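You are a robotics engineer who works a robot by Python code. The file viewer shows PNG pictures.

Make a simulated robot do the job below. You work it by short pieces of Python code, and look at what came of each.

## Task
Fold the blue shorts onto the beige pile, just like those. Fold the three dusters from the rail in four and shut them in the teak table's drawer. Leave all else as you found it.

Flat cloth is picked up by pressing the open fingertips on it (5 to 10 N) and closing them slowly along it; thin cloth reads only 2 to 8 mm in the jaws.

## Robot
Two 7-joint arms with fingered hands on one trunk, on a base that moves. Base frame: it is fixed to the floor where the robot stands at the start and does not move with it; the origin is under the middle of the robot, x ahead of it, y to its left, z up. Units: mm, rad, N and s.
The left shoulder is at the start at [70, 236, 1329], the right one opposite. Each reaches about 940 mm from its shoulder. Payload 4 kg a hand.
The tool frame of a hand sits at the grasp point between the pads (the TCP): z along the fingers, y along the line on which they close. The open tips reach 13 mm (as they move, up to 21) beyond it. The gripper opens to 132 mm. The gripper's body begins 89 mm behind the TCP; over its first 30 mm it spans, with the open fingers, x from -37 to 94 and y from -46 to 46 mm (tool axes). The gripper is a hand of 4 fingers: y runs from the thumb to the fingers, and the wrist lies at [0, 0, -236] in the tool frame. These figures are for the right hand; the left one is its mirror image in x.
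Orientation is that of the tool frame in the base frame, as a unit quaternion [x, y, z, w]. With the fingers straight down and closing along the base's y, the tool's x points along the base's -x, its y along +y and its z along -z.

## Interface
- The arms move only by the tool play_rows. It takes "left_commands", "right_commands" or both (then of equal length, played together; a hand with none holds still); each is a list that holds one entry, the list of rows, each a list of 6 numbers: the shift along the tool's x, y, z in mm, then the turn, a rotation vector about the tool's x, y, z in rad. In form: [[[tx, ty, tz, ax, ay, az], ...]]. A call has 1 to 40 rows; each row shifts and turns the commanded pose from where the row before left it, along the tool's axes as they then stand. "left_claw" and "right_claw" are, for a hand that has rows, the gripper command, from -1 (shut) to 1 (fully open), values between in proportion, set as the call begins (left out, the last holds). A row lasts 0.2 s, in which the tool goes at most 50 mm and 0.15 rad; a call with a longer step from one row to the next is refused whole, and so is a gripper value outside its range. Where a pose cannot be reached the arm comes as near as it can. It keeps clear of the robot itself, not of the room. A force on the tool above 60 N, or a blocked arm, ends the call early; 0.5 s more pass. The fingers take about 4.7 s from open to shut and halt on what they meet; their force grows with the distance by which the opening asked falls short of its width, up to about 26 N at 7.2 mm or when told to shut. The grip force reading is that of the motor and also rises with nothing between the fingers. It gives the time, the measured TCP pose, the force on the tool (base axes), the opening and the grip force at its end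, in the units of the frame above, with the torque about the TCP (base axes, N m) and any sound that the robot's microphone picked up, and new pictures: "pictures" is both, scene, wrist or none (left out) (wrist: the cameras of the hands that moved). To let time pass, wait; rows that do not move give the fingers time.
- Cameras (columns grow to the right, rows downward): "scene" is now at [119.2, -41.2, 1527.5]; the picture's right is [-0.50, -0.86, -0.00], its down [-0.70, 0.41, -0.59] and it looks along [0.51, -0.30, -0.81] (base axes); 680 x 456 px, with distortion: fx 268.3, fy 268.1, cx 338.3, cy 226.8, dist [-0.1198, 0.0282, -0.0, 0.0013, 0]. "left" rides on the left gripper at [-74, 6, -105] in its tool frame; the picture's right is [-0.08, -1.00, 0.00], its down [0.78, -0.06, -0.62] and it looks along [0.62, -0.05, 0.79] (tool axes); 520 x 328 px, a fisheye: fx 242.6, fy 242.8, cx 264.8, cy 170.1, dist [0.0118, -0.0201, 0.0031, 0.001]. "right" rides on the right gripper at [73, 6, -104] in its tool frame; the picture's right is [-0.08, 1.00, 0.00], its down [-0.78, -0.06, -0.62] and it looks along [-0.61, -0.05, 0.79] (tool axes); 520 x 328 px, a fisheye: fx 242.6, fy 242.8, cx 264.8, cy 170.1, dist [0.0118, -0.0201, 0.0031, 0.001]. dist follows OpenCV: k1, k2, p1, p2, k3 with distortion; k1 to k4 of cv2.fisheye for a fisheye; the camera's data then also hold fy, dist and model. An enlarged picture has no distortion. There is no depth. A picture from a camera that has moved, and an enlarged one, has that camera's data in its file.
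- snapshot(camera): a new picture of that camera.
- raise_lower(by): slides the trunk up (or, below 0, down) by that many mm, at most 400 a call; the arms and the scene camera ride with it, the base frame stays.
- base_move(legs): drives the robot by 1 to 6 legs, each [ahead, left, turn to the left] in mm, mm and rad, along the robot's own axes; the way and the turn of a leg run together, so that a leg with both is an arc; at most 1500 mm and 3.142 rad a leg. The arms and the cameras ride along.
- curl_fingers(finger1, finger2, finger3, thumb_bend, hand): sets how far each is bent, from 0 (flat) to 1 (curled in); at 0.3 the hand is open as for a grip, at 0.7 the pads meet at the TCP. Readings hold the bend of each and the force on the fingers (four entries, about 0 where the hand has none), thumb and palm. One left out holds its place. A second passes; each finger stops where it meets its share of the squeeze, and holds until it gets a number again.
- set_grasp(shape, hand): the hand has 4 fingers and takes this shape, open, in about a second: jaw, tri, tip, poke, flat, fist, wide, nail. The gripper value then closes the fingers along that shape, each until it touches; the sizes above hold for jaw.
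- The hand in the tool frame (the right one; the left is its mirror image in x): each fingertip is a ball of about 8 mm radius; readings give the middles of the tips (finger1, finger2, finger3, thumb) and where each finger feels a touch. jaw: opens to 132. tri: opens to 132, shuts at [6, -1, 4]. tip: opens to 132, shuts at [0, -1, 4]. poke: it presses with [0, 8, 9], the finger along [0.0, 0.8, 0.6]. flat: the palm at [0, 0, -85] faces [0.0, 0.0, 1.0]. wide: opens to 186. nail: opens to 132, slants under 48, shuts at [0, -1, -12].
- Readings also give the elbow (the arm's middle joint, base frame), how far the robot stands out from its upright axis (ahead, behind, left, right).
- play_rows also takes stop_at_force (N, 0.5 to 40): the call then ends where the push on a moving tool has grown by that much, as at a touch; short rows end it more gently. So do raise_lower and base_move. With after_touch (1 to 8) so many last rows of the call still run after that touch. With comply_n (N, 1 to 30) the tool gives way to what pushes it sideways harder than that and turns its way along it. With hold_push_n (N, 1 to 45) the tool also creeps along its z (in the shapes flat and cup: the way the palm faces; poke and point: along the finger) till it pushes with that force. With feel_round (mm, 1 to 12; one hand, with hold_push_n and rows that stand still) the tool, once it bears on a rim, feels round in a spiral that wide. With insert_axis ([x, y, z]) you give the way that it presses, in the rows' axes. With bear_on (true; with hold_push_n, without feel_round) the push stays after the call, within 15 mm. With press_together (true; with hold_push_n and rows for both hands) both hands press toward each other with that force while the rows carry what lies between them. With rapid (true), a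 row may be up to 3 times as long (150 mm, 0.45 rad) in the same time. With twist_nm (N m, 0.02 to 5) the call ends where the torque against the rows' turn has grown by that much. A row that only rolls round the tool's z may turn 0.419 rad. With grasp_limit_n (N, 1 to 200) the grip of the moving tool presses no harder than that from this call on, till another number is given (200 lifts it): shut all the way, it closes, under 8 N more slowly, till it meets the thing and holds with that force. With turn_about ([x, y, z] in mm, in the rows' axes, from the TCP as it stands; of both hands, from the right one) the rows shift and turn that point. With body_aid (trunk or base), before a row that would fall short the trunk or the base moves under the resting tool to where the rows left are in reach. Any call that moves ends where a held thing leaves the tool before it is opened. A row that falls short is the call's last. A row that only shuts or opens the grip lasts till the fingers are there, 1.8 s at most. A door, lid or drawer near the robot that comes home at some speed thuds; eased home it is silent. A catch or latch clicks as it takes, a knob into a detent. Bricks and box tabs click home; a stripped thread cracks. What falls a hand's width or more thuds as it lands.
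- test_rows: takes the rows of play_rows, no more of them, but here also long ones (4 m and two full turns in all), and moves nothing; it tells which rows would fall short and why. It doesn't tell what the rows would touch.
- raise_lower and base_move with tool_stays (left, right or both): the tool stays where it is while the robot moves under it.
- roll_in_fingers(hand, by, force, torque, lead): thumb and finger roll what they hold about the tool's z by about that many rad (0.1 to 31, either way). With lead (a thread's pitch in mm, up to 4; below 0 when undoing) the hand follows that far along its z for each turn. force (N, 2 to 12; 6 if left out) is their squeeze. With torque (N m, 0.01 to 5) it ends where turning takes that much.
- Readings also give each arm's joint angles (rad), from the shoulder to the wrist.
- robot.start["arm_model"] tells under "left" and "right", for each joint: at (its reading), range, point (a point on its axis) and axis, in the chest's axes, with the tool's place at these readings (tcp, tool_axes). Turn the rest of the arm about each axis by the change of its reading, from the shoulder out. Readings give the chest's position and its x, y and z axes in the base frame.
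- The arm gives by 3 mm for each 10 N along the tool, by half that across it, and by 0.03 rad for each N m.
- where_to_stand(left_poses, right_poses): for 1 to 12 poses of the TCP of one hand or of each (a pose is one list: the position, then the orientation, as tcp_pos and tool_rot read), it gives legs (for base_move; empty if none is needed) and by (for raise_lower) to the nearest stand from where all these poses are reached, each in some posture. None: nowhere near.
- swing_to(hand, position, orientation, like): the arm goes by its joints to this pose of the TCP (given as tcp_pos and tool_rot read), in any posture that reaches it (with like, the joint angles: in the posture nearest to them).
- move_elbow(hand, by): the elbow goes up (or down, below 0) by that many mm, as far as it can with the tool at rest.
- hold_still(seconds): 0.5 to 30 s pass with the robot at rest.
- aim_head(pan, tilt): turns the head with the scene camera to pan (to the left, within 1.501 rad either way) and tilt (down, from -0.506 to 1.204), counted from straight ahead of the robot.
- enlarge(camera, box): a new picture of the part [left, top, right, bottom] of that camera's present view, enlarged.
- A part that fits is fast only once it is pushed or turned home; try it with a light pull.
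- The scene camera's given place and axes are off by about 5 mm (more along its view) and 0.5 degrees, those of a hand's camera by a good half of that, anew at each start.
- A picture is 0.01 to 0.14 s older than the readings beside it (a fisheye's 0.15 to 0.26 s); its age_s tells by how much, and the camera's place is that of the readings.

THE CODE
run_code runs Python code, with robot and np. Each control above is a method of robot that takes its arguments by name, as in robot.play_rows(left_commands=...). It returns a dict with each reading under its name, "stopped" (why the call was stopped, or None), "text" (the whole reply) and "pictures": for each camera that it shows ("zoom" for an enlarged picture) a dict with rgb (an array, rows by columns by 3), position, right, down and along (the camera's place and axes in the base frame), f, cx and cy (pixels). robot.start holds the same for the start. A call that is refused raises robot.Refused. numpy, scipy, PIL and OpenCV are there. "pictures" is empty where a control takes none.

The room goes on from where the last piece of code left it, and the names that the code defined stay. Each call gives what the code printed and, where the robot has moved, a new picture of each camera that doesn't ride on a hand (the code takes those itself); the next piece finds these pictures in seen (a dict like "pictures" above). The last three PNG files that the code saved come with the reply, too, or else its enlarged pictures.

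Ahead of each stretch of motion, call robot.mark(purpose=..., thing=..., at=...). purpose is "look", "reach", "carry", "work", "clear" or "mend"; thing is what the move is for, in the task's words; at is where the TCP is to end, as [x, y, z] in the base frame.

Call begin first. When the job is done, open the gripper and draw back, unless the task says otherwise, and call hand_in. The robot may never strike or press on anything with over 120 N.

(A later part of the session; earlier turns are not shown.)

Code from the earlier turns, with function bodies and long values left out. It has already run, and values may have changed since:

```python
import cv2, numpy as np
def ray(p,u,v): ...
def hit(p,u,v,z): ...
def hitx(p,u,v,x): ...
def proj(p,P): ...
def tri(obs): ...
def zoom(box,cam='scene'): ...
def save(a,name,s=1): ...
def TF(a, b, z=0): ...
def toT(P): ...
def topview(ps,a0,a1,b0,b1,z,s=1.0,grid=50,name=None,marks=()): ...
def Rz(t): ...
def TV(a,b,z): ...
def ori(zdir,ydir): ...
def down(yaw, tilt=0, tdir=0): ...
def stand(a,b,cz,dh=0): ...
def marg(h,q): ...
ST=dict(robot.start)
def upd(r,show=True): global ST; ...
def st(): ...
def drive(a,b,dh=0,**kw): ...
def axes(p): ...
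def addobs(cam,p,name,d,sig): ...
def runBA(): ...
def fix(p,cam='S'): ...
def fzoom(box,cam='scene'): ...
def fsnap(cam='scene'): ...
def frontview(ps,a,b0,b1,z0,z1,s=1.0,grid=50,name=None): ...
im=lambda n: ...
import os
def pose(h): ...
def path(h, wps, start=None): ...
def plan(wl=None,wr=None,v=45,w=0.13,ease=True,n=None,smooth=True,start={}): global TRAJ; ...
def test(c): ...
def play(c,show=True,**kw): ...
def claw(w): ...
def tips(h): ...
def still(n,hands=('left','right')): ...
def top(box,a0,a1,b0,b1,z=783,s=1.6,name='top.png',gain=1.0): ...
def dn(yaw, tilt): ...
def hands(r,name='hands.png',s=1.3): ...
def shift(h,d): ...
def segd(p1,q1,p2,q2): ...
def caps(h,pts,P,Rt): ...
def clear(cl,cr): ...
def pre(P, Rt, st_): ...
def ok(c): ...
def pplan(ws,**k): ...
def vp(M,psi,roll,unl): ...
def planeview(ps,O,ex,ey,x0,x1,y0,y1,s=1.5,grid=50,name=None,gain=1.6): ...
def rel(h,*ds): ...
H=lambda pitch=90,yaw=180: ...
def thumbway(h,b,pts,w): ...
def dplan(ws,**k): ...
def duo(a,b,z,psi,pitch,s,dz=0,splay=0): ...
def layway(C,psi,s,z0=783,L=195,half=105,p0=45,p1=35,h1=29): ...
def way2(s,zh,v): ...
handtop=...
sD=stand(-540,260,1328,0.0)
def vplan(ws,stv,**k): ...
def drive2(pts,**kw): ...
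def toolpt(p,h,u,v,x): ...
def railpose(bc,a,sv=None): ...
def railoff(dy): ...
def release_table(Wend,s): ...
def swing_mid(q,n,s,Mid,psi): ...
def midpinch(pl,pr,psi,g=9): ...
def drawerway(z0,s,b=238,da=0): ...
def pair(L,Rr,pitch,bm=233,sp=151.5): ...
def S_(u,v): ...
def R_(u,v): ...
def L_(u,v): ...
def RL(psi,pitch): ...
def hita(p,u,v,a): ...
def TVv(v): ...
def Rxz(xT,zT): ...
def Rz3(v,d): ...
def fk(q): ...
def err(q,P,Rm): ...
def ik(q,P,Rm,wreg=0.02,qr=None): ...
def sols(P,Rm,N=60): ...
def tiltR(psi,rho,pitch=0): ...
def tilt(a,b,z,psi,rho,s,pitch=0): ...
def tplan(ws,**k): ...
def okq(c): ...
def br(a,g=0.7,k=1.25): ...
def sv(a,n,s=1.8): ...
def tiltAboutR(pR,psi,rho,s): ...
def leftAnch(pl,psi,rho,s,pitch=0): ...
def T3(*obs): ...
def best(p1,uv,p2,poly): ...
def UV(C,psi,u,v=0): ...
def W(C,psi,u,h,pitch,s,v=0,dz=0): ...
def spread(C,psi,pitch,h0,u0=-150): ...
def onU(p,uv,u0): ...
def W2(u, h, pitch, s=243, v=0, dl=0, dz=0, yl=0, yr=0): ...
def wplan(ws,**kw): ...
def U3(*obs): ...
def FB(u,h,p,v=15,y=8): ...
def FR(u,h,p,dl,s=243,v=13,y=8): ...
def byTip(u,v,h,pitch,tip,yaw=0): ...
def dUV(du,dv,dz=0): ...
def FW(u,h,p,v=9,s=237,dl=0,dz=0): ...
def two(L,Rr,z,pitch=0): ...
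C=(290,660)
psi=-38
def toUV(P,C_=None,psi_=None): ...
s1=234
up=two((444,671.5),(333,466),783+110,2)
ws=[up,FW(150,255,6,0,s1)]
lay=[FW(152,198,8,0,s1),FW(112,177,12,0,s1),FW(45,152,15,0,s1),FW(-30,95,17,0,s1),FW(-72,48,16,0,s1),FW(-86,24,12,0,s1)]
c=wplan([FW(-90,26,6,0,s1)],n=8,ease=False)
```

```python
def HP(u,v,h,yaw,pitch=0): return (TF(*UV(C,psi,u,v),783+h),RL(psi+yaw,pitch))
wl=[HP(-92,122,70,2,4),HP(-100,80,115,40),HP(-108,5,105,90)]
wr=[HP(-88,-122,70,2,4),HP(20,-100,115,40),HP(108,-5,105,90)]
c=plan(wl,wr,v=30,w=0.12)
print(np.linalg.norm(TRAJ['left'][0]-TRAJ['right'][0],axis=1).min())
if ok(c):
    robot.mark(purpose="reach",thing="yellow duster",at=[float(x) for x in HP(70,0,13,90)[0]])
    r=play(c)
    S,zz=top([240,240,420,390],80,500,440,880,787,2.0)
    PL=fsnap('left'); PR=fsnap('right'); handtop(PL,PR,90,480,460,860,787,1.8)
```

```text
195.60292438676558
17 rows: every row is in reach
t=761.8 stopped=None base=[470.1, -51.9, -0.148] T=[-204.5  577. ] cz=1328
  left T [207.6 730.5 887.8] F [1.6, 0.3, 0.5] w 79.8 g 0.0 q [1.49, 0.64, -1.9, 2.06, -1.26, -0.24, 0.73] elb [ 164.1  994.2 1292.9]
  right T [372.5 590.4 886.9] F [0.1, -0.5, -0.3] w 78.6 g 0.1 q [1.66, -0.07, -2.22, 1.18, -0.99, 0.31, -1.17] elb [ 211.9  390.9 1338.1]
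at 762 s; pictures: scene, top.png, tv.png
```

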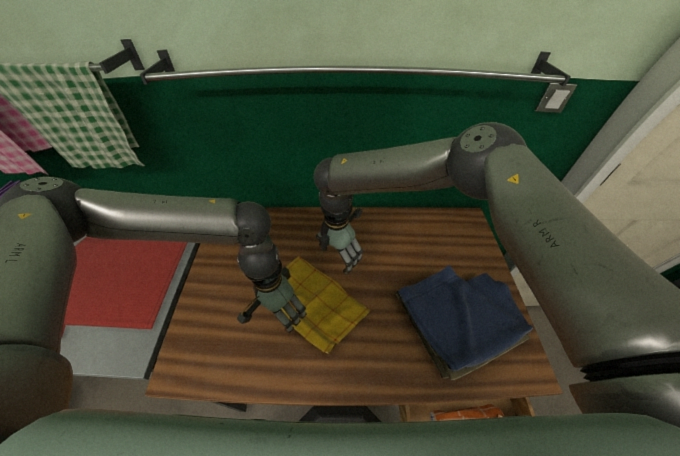

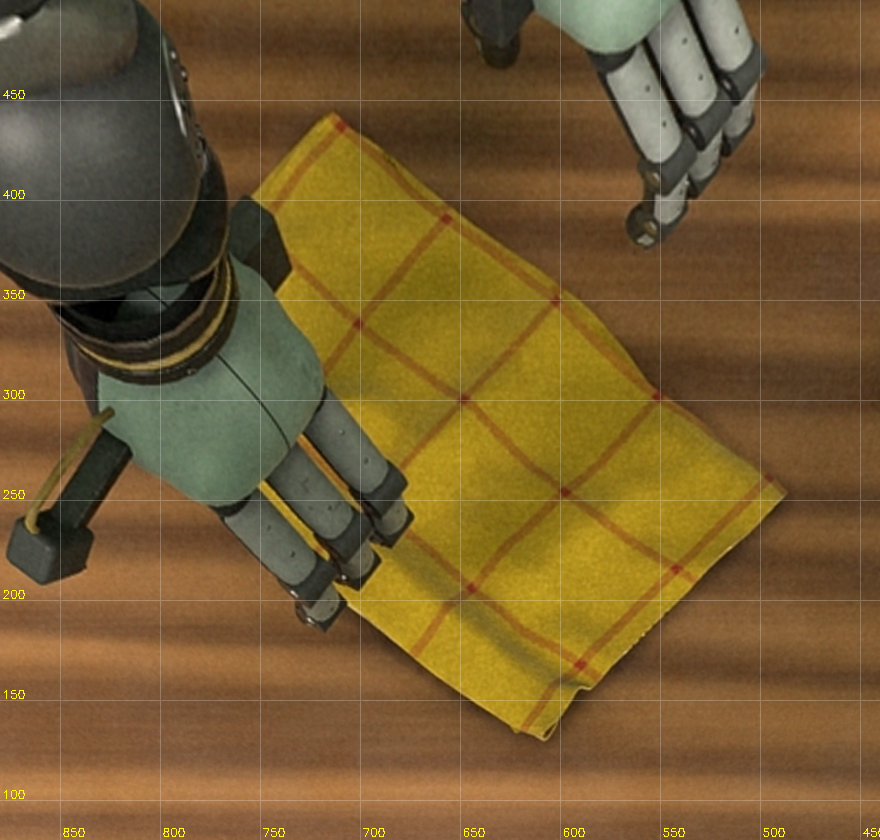

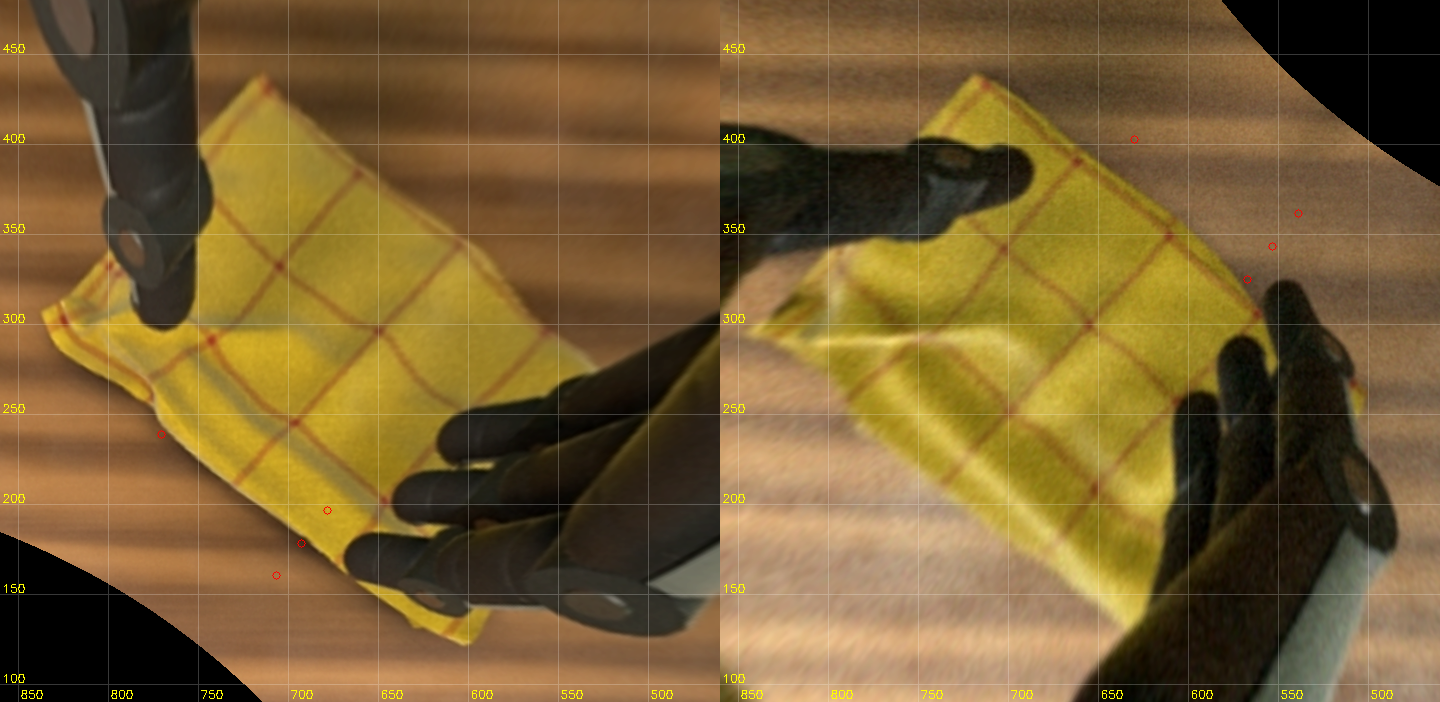

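```python
dv=np.array([np.cos(np.radians(-42.2)),np.sin(np.radians(-42.2))]); ev=np.array([-dv[1],dv[0]])
E=np.array([353,600.])-2.5*ev
def cross(s,z,splay=0,inset=32):
    Rp=E-inset*dv; m=Rp-dv*s/2
    return duo(m[0],m[1],z,47.8,0,s,0,splay)
for s_,sp in((150,0),(142,0),(136,0),(130,0),(140,2),(135,3),(135,-3)):
    w=cross(s_,800,sp); c=wplan([w],v=30,w=0.1); g,t=okq(c)
    print(s_,sp,g,t[:120],[toT(x[0]).round() for x in w],'wrist gap',np.linalg.norm((w[0][0]-236*w[0][1][:,2])-(w[1][0]-236*w[1][1][:,2])).round())
```

```text
150 0 True every row is in reach [array([216., 720., 800.]), array([328., 620., 800.])] wrist gap 150.0
142 0 True every row is in reach [array([222., 715., 800.]), array([328., 620., 800.])] wrist gap 142.0
136 0 True every row is in reach [array([227., 711., 800.]), array([328., 620., 800.])] wrist gap 136.0
130 0 True every row is in reach [array([231., 707., 800.]), array([328., 620., 800.])] wrist gap 130.0
140 2 True every row is in reach [array([224., 714., 800.]), array([328., 620., 800.])] wrist gap 156.0
135 3 True every row is in reach [array([228., 710., 800.]), array([328., 620., 800.])] wrist gap 160.0
135 -3 True every row is in reach [array([228., 710., 800.]), array([328., 620., 800.])] wrist gap 110.0
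at 762 s; pictures: scene
```

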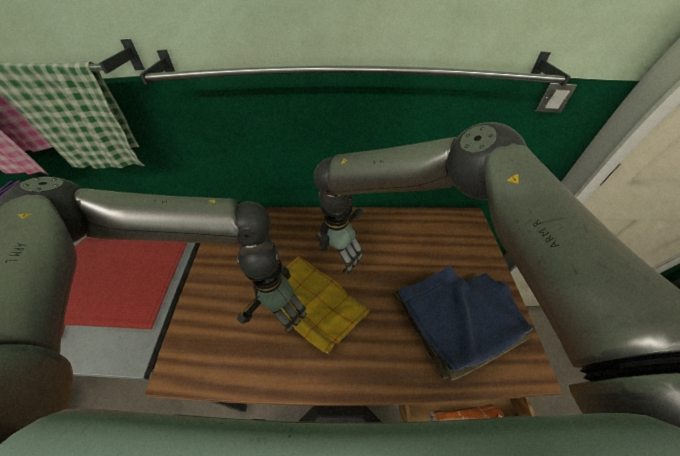

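```python
c=wplan([cross(160,850,0,20),cross(136,820)],v=18,w=0.08)
if ok(c):
    r=play(c)
    PL=fsnap('left'); PR=fsnap('right')
    topview([PL],140,330,620,820,788,3.4,name='a.png',marks=[t[:2] for t in tips('left')]); topview([PR],230,420,520,720,787,3.4,name='b.png',marks=[t[:2] for t in tips('right')])
    save(np.hstack([im('a.png'),im('b.png')]),'tv.png'); os.remove('a.png'); os.remove('b.png')
    print(tips('left').round(1),tips('right').round(1))
    zr=fzoom([60,40,470,300],'right'); zl=fzoom([60,40,470,300],'left'); sv(zr['rgb'],'zr.png',1.8); sv(zl['rgb'],'zl.png',1.8)
```

```text
7 rows: every row is in reach
t=763.6 stopped=None base=[470.1, -51.9, -0.148] T=[-204.5  577. ] cz=1328
  left T [227.4 711.  820.8] F [1.6, 0.0, 0.4] w 79.8 g 0.0 q [1.37, 0.53, -1.95, 1.84, -1.15, -0.3, 0.55] elb [ 174.7  962.4 1252.9]
  right T [326.8 619.6 820.1] F [1.1, -0.2, -0.2] w 78.6 g 0.1 q [1.52, -0.12, -2.21, 1.18, -0.95, 0.17, -1.03] elb [ 207.5  407.3 1289.9]
[[178.7 690.6 813.9]
 [195.4 675.1 815.2]
 [212.6 659.7 815.3]
 [261.4 748.4 816.6]] [[312.  568.7 813.8]
 [294.6 584.6 814.5]
 [277.4 599.8 815.2]
 [359.9 656.9 815.4]]
at 764 s; pictures: scene, tv.png, zr.png, zl.png
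```

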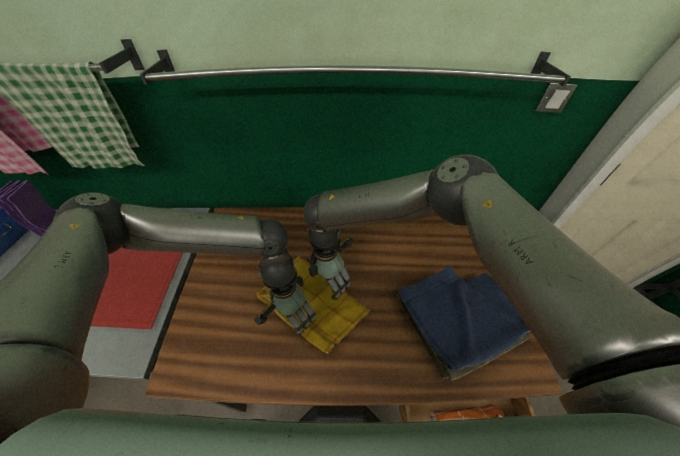

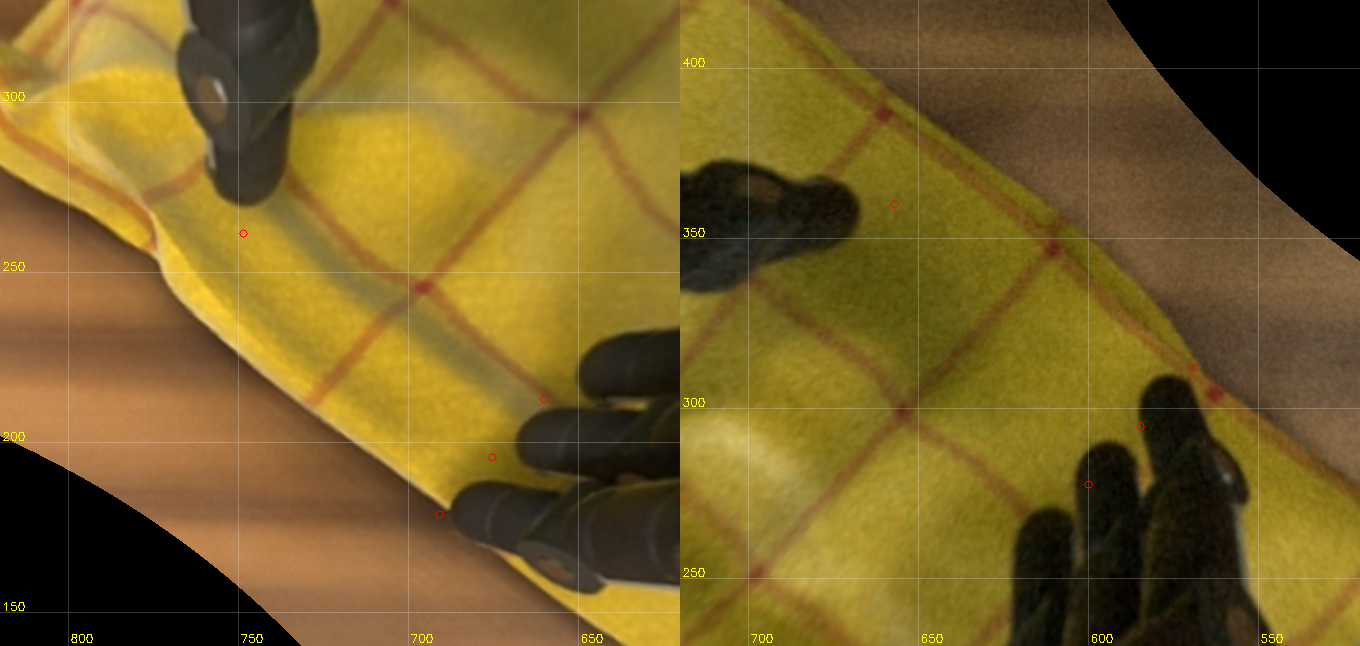

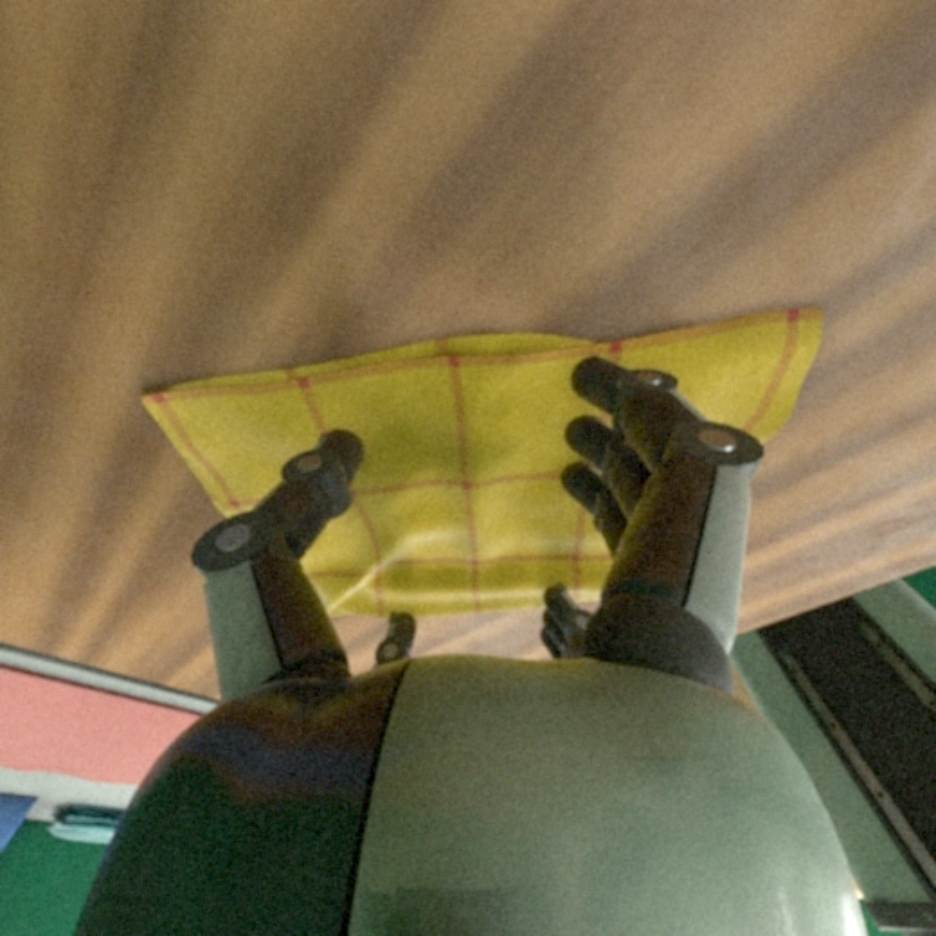

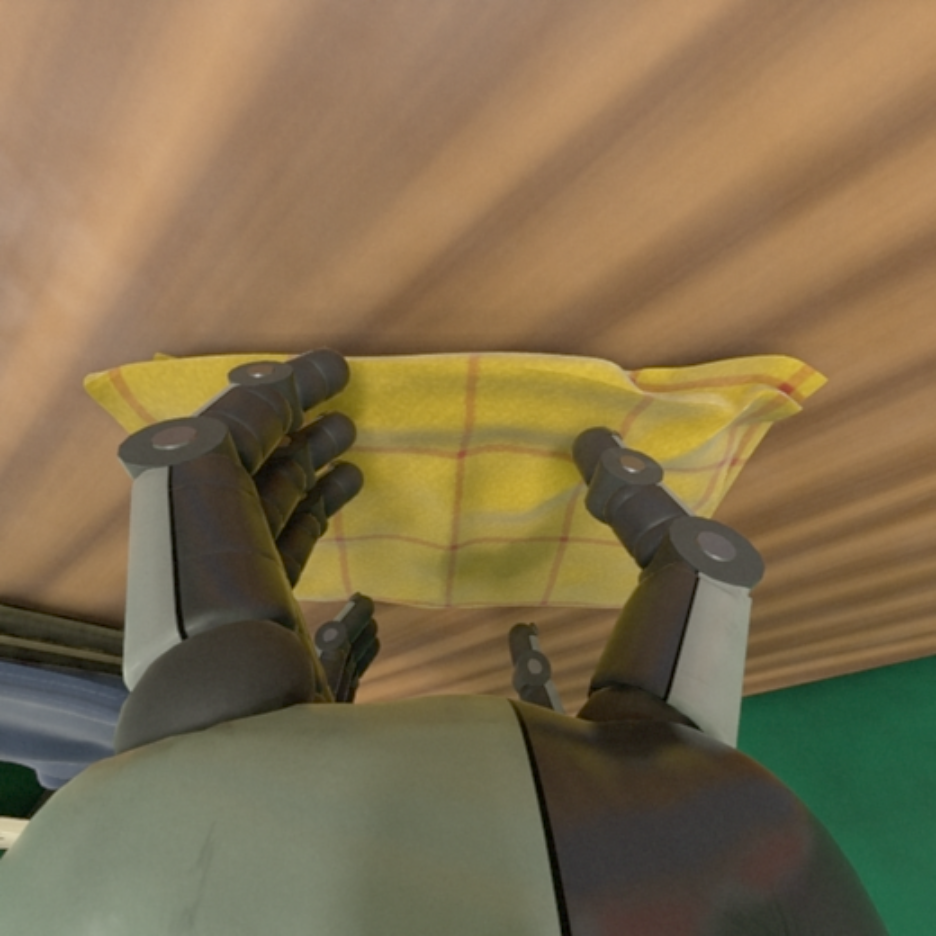

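```python
dl_=-2*ev-2*dv; dr_=3*ev-5*dv
c=plan(rel('left',TV(dl_[0],dl_[1],-17)),rel('right',TV(dr_[0],dr_[1],-17)),n=4,ease=False)
if ok(c):
    play(c,show=False)
    r=play(still(6),hold_push_n=7)
    r=play(still(17),left_claw=-1,right_claw=-1,hold_push_n=8,grasp_limit_n=16)
    zr=fzoom([130,40,400,280],'right'); zl=fzoom([130,40,400,280],'left'); sv(zr['rgb'],'zr.png',1.8); sv(zl['rgb'],'zl.png',1.8)
    print(np.linalg.norm(pose('left')[0]-pose('right')[0]),ST['left_fingertips'],ST['right_fingertips'])
```

```text
4 rows: every row is in reach
t=766.7 stopped=None base=[470.1, -51.9, -0.148] T=[-204.5  577. ] cz=1328
  left T [224.7 710.5 796.8] F [2.1, 0.5, 7.4] w 80.4 g 0.0 q [1.33, 0.52, -1.98, 1.79, -1.09, -0.31, 0.5] elb [ 173.3  958.1 1240.9]
  right T [325.9 625.1 794.7] F [0.6, 0.0, 6.5] w 78.3 g 0.2 q [1.45, -0.17, -2.24, 1.08, -0.93, 0.18, -1.06] elb [ 200.4  422.6 1269. ]
t=774.8 stopped=None base=[470.1, -51.9, -0.148] T=[-204.5  577. ] cz=1328
  left T [225.9 709.6 796.4] F [2.7, -1.0, 10.2] w 0.0 g 16.1 q [1.33, 0.51, -1.98, 1.78, -1.09, -0.32, 0.5] elb [ 173.6  956.2 1240. ]
  right T [324.9 625.8 794.4] F [-1.8, 0.9, 7.6] w 3.9 g 16.3 q [1.45, -0.16, -2.24, 1.09, -0.92, 0.18, -1.06] elb [ 201.9  418.6 1269. ]
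129.70755567814857 [[-23.5, -6.7, 1.4], [-0.4, 15.9, 5.1], [22.7, 5.2, 4.4], [-0.3, -3.8, 1.8]] [[22.4, -0.9, 2.7], [0.3, 10.1, 3.5], [-23.4, 2.2, 5.2], [0.2, -11.1, 1.6]]
at 775 s; pictures: scene, zr.png, zl.png
```

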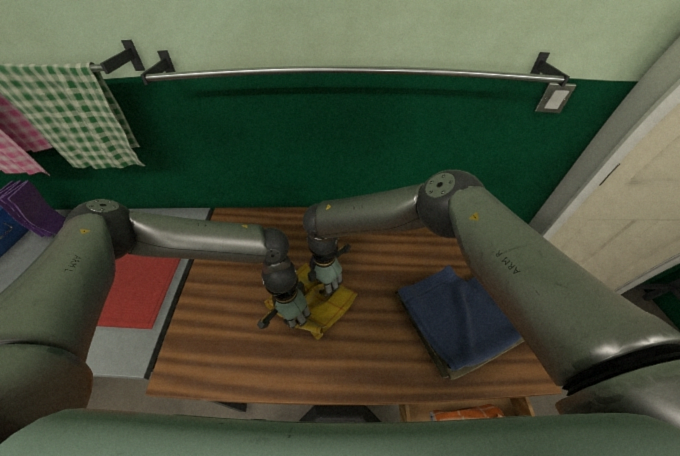

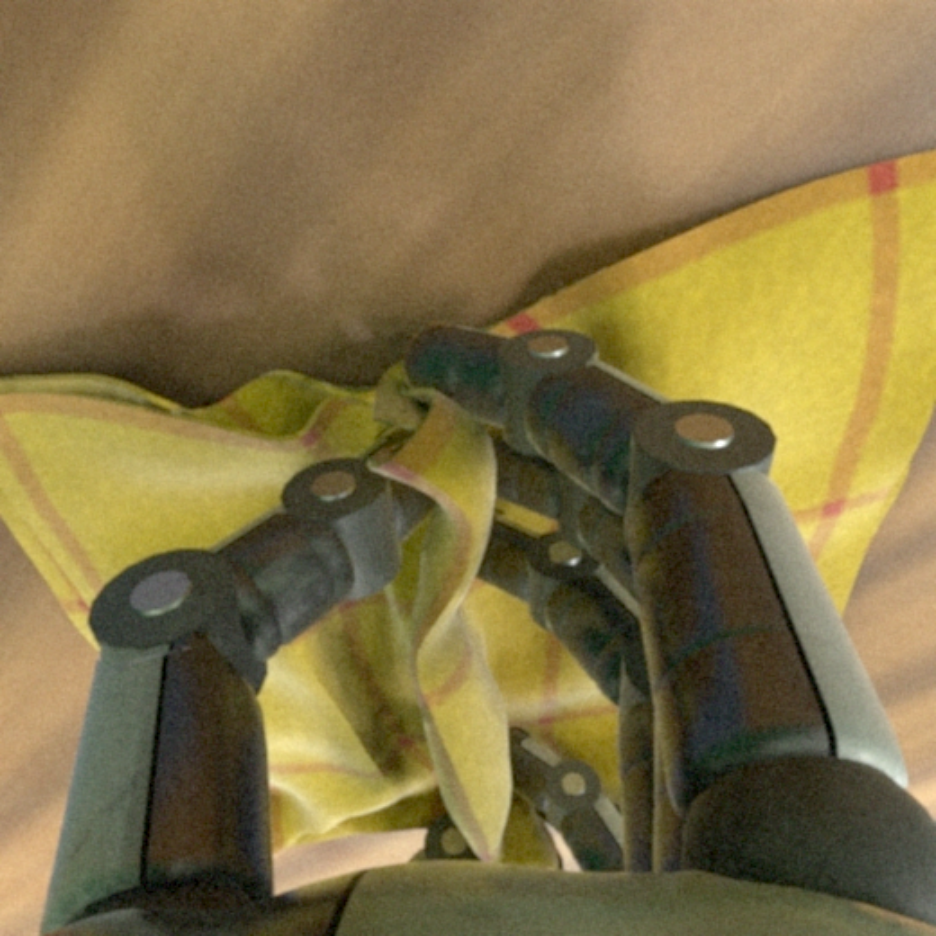

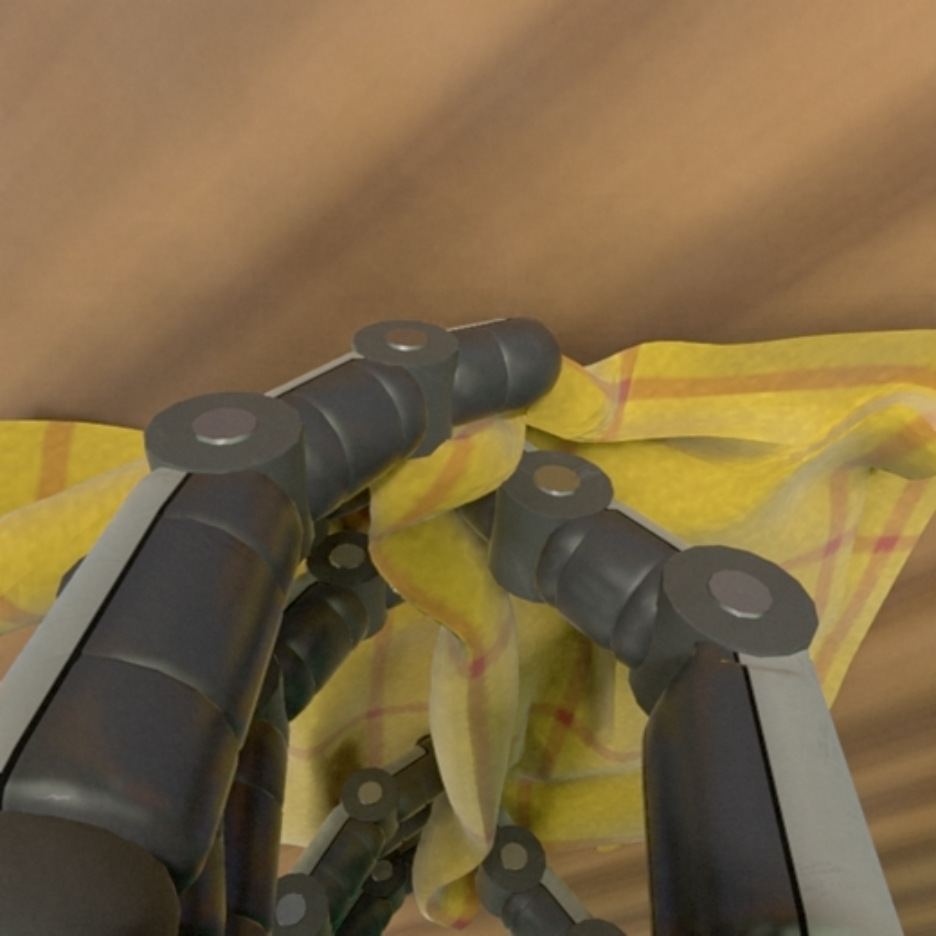

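```python
robot.mark(purpose="carry",thing="yellow duster",at=[float(x) for x in TF(-175,165,722)])
c=plan(rel('left',TV(*(1.0*dv),38)),rel('right',TV(*(-1.5*dv),39)),v=9)
if ok(c):
    r=play(c); upd(robot.hold_still(seconds=0.5),False)
    zr=fzoom([130,40,400,280],'right'); zl=fzoom([130,40,400,280],'left'); sv(zr['rgb'],'zr.png',1.8); sv(zl['rgb'],'zl.png',1.8)
    zs=fzoom([260,255,370,350]); sv(zs['rgb'],'zs.png',1.6)
    print(np.linalg.norm(pose('left')[0]-pose('right')[0]),ST['left_fingertips'],ST['right_fingertips'])
```

```text
7 rows: every row is in reach
t=776.6 stopped=None base=[470.1, -51.9, -0.148] T=[-204.5  577. ] cz=1327
  left T [225.7 710.  830.2] F [2.8, -1.0, 0.4] w 0.0 g 15.3 q [1.39, 0.54, -1.94, 1.87, -1.17, -0.29, 0.57] elb [ 175.5  963.3 1259.1]
  right T [324.2 626.  829.9] F [-0.5, 0.8, -0.7] w 2.7 g 16.0 q [1.5, -0.11, -2.13, 1.18, -1.02, 0.13, -1.06] elb [ 207.   403.3 1286. ]
129.15359073599154 [[-22.7, -8.6, 1.5], [-0.4, 15.9, 5.1], [22.7, 3.6, 4.3], [-0.2, -2.7, 1.8]] [[23.4, -3.1, 1.0], [0.3, 10.1, 3.5], [-22.0, 2.2, 4.3], [0.1, -10.0, 2.1]]
at 777 s; pictures: scene, zr.png, zl.png, zs.png
```

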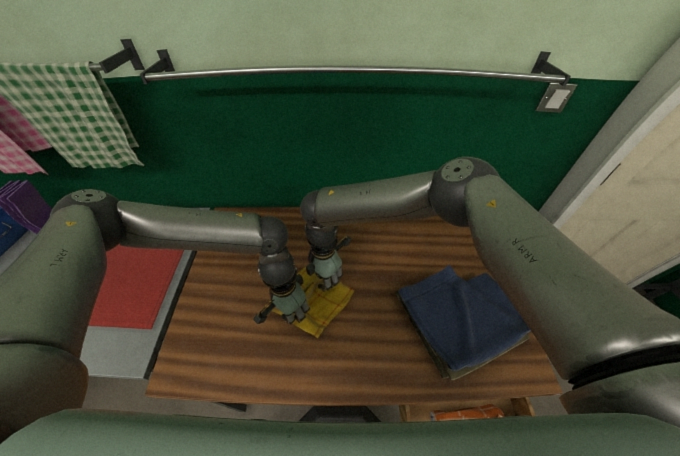

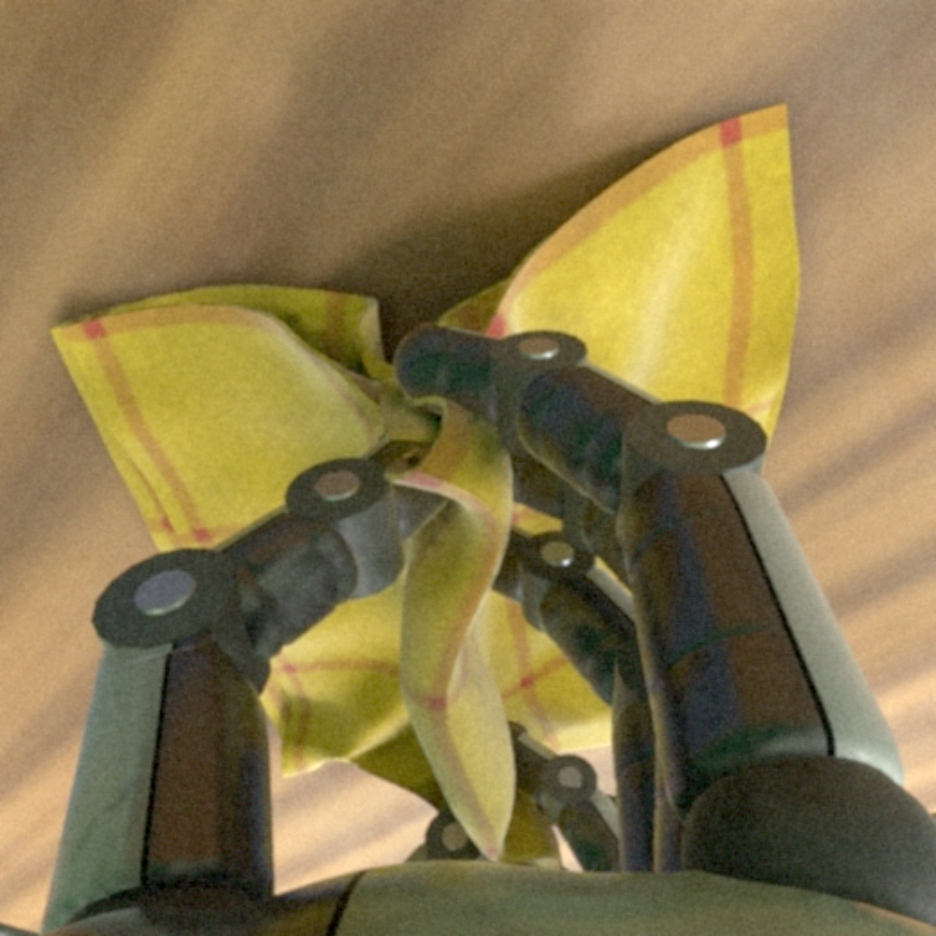

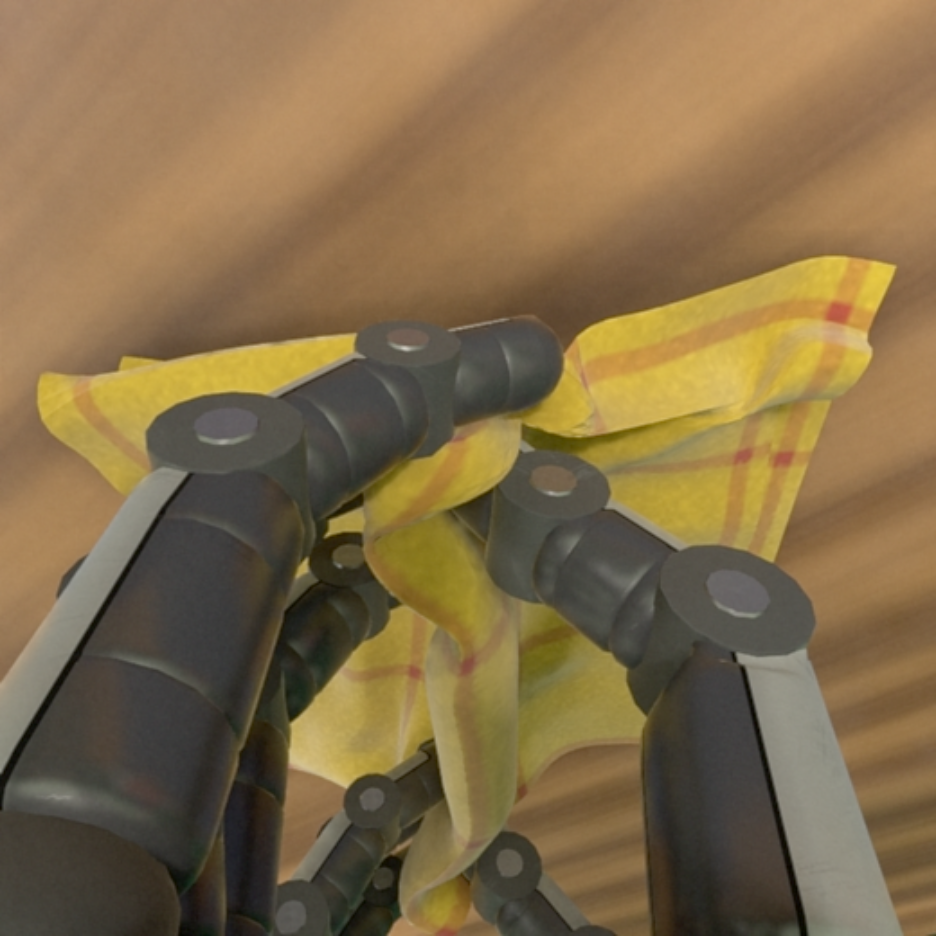

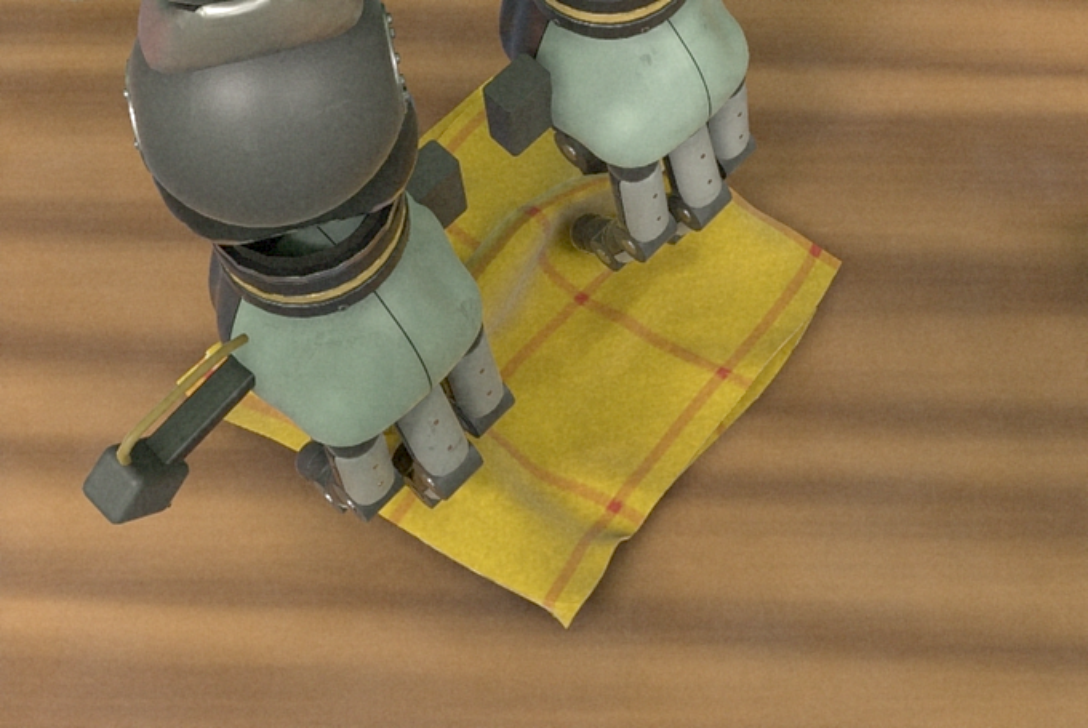

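```python
c=plan(rel('left',TV(*(0.8*dv),48)),rel('right',TV(*(-0.8*dv),48)),v=12)
if ok(c):
    r=play(c); upd(robot.hold_still(seconds=0.5),False)
    zr=fzoom([160,30,370,240],'right'); zl=fzoom([150,30,380,260],'left'); sv(zr['rgb'],'zr.png',1.8); sv(zl['rgb'],'zl.png',1.8)
    print(np.linalg.norm(pose('left')[0]-pose('right')[0]),ST['left_fingertips'],ST['right_fingertips'])
```

```text
7 rows: every row is in reach
t=779.1 stopped=None base=[470.1, -51.9, -0.148] T=[-204.5  577. ] cz=1327
  left T [226.6 709.6 878.8] F [2.5, -0.5, 0.5] w 0.0 g 15.9 q [1.46, 0.56, -1.88, 1.96, -1.26, -0.23, 0.64] elb [ 176.6  970.7 1285.1]
  right T [323.8 626.6 877.6] F [0.0, 0.6, -0.3] w 2.4 g 15.9 q [1.59, -0.07, -2.07, 1.28, -1.08, 0.15, -1.02] elb [ 211.7  392.  1318. ]
127.8037166908694 [[-22.7, -8.6, 1.5], [-0.4, 15.9, 5.1], [22.7, 3.6, 4.3], [-0.2, -2.7, 1.8]] [[23.4, -3.1, 1.0], [0.0, 11.6, 3.4], [-22.8, 0.8, 4.4], [0.1, -10.0, 2.1]]
at 780 s; pictures: scene, zr.png, zl.png
```

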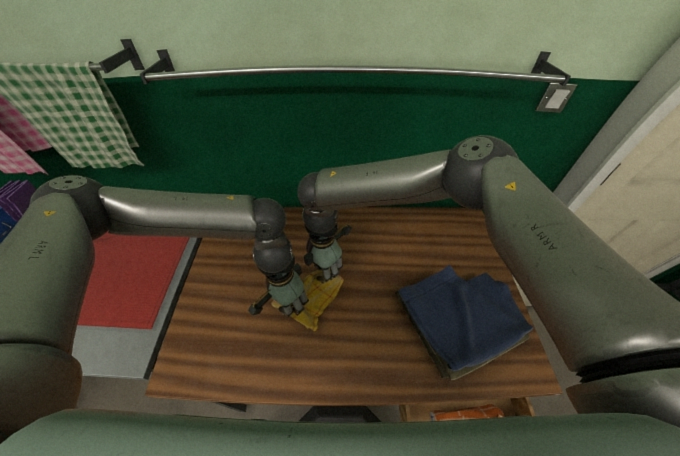

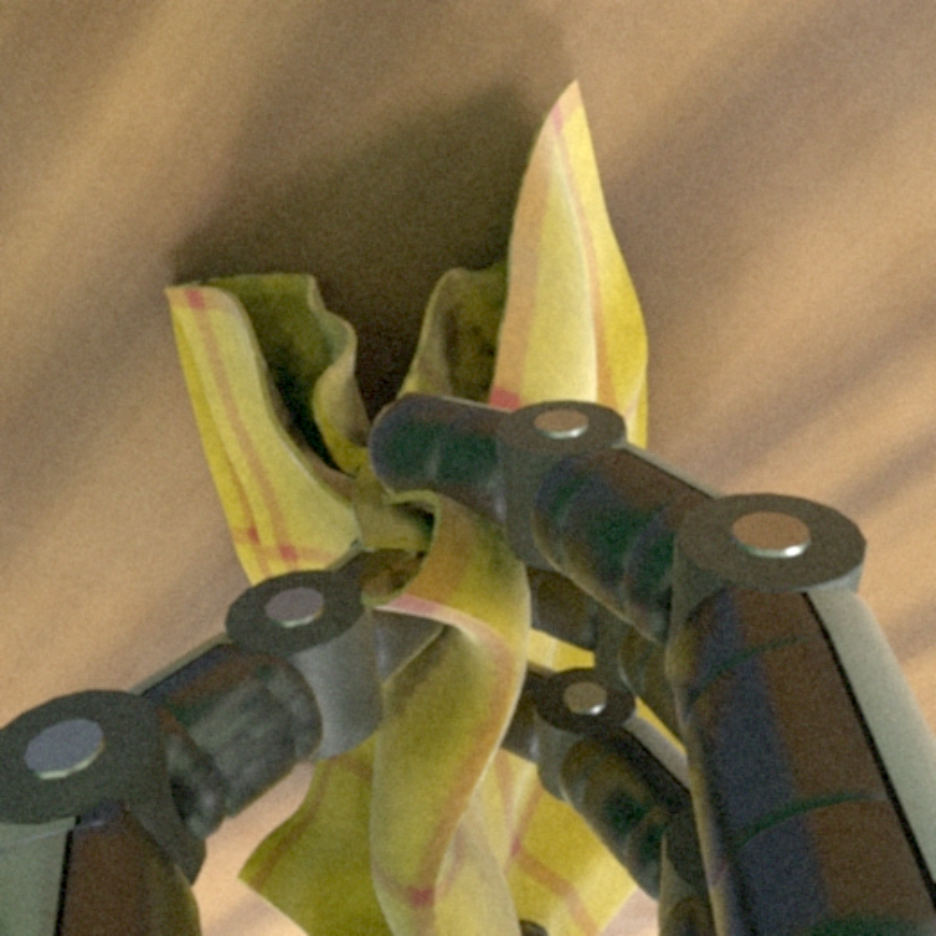

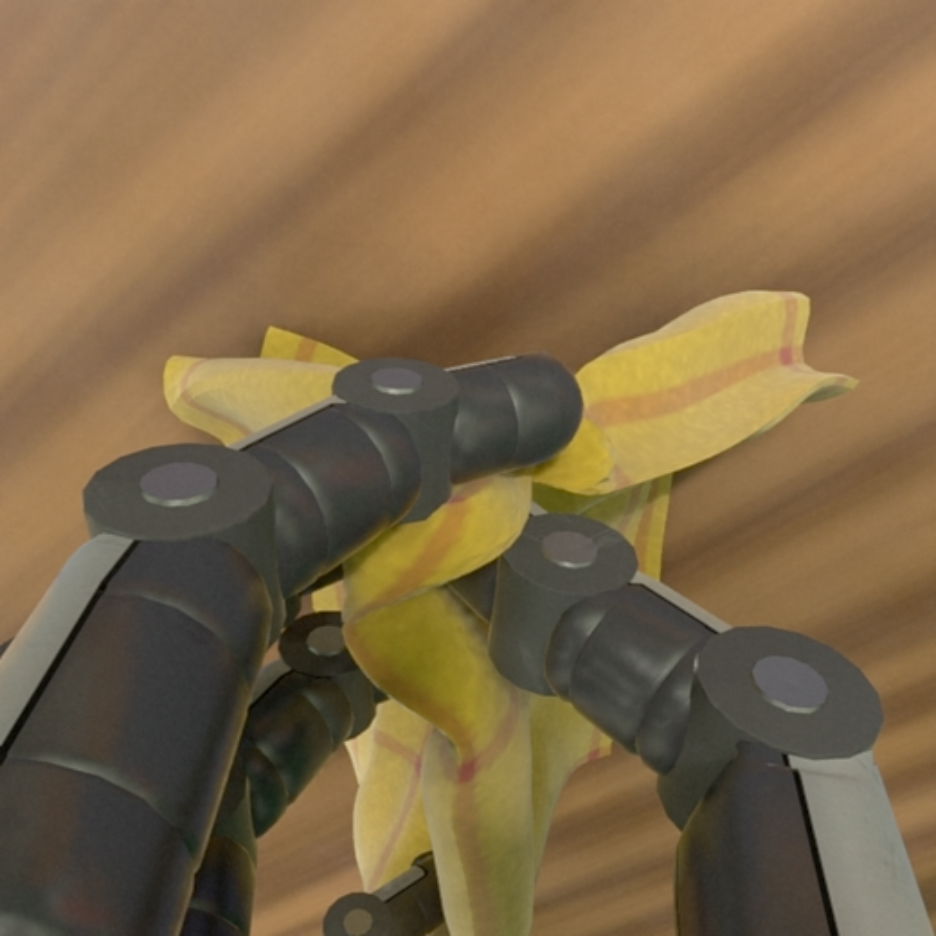

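```python
s=127.5
up=[duo(277,662,935,44,0,s),duo(282,620,968,24,5,s)]
l2,r2=vplan([(-45,234,975,0,12,s)],sD)
c=plan([x[0] for x in up]+l2,[x[1] for x in up]+r2,v=20,w=0.08)
print([toT(x[0]).round() for x in l2],[toT(x[0]).round() for x in r2], np.linalg.norm(TRAJ['left'][0]-TRAJ['right'][0],axis=1).round())
if ok(c):
    r=play(c); upd(robot.hold_still(seconds=0.7),False)
    zr=fzoom([160,30,370,240],'right'); zl=fzoom([150,30,380,260],'left'); sv(zr['rgb'],'zr.png',1.6); sv(zl['rgb'],'zl.png',1.6)
    zs=fzoom([300,245,400,320]); sv(zs['rgb'],'zs.png',1.6)
```

```text
[array([291., 612., 975.])] [array([290., 484., 975.])] [128. 128. 127. 127. 128. 127. 127. 127. 127. 128. 128. 128. 128. 128. 127. 127.]
15 rows: every row is in reach
t=783.8 stopped=None base=[470.1, -51.9, -0.148] T=[-204.5  577. ] cz=1325
  left T [289.8 612.1 975.1] F [1.9, -1.0, 0.7] w 0.0 g 16.3 q [1.79, 0.27, -1.96, 1.93, -1.2, -0.13, 0.07] elb [ 206.6  874.1 1389.2]
  right T [289.9 483.7 974.7] F [0.9, 1.3, -0.7] w 1.5 g 15.6 q [1.74, 0.44, -1.91, 2.0, -1.26, -0.18, -0.03] elb [ 190.1  218.  1370.1]
at 785 s; pictures: scene, zr.png, zl.png, zs.png
```

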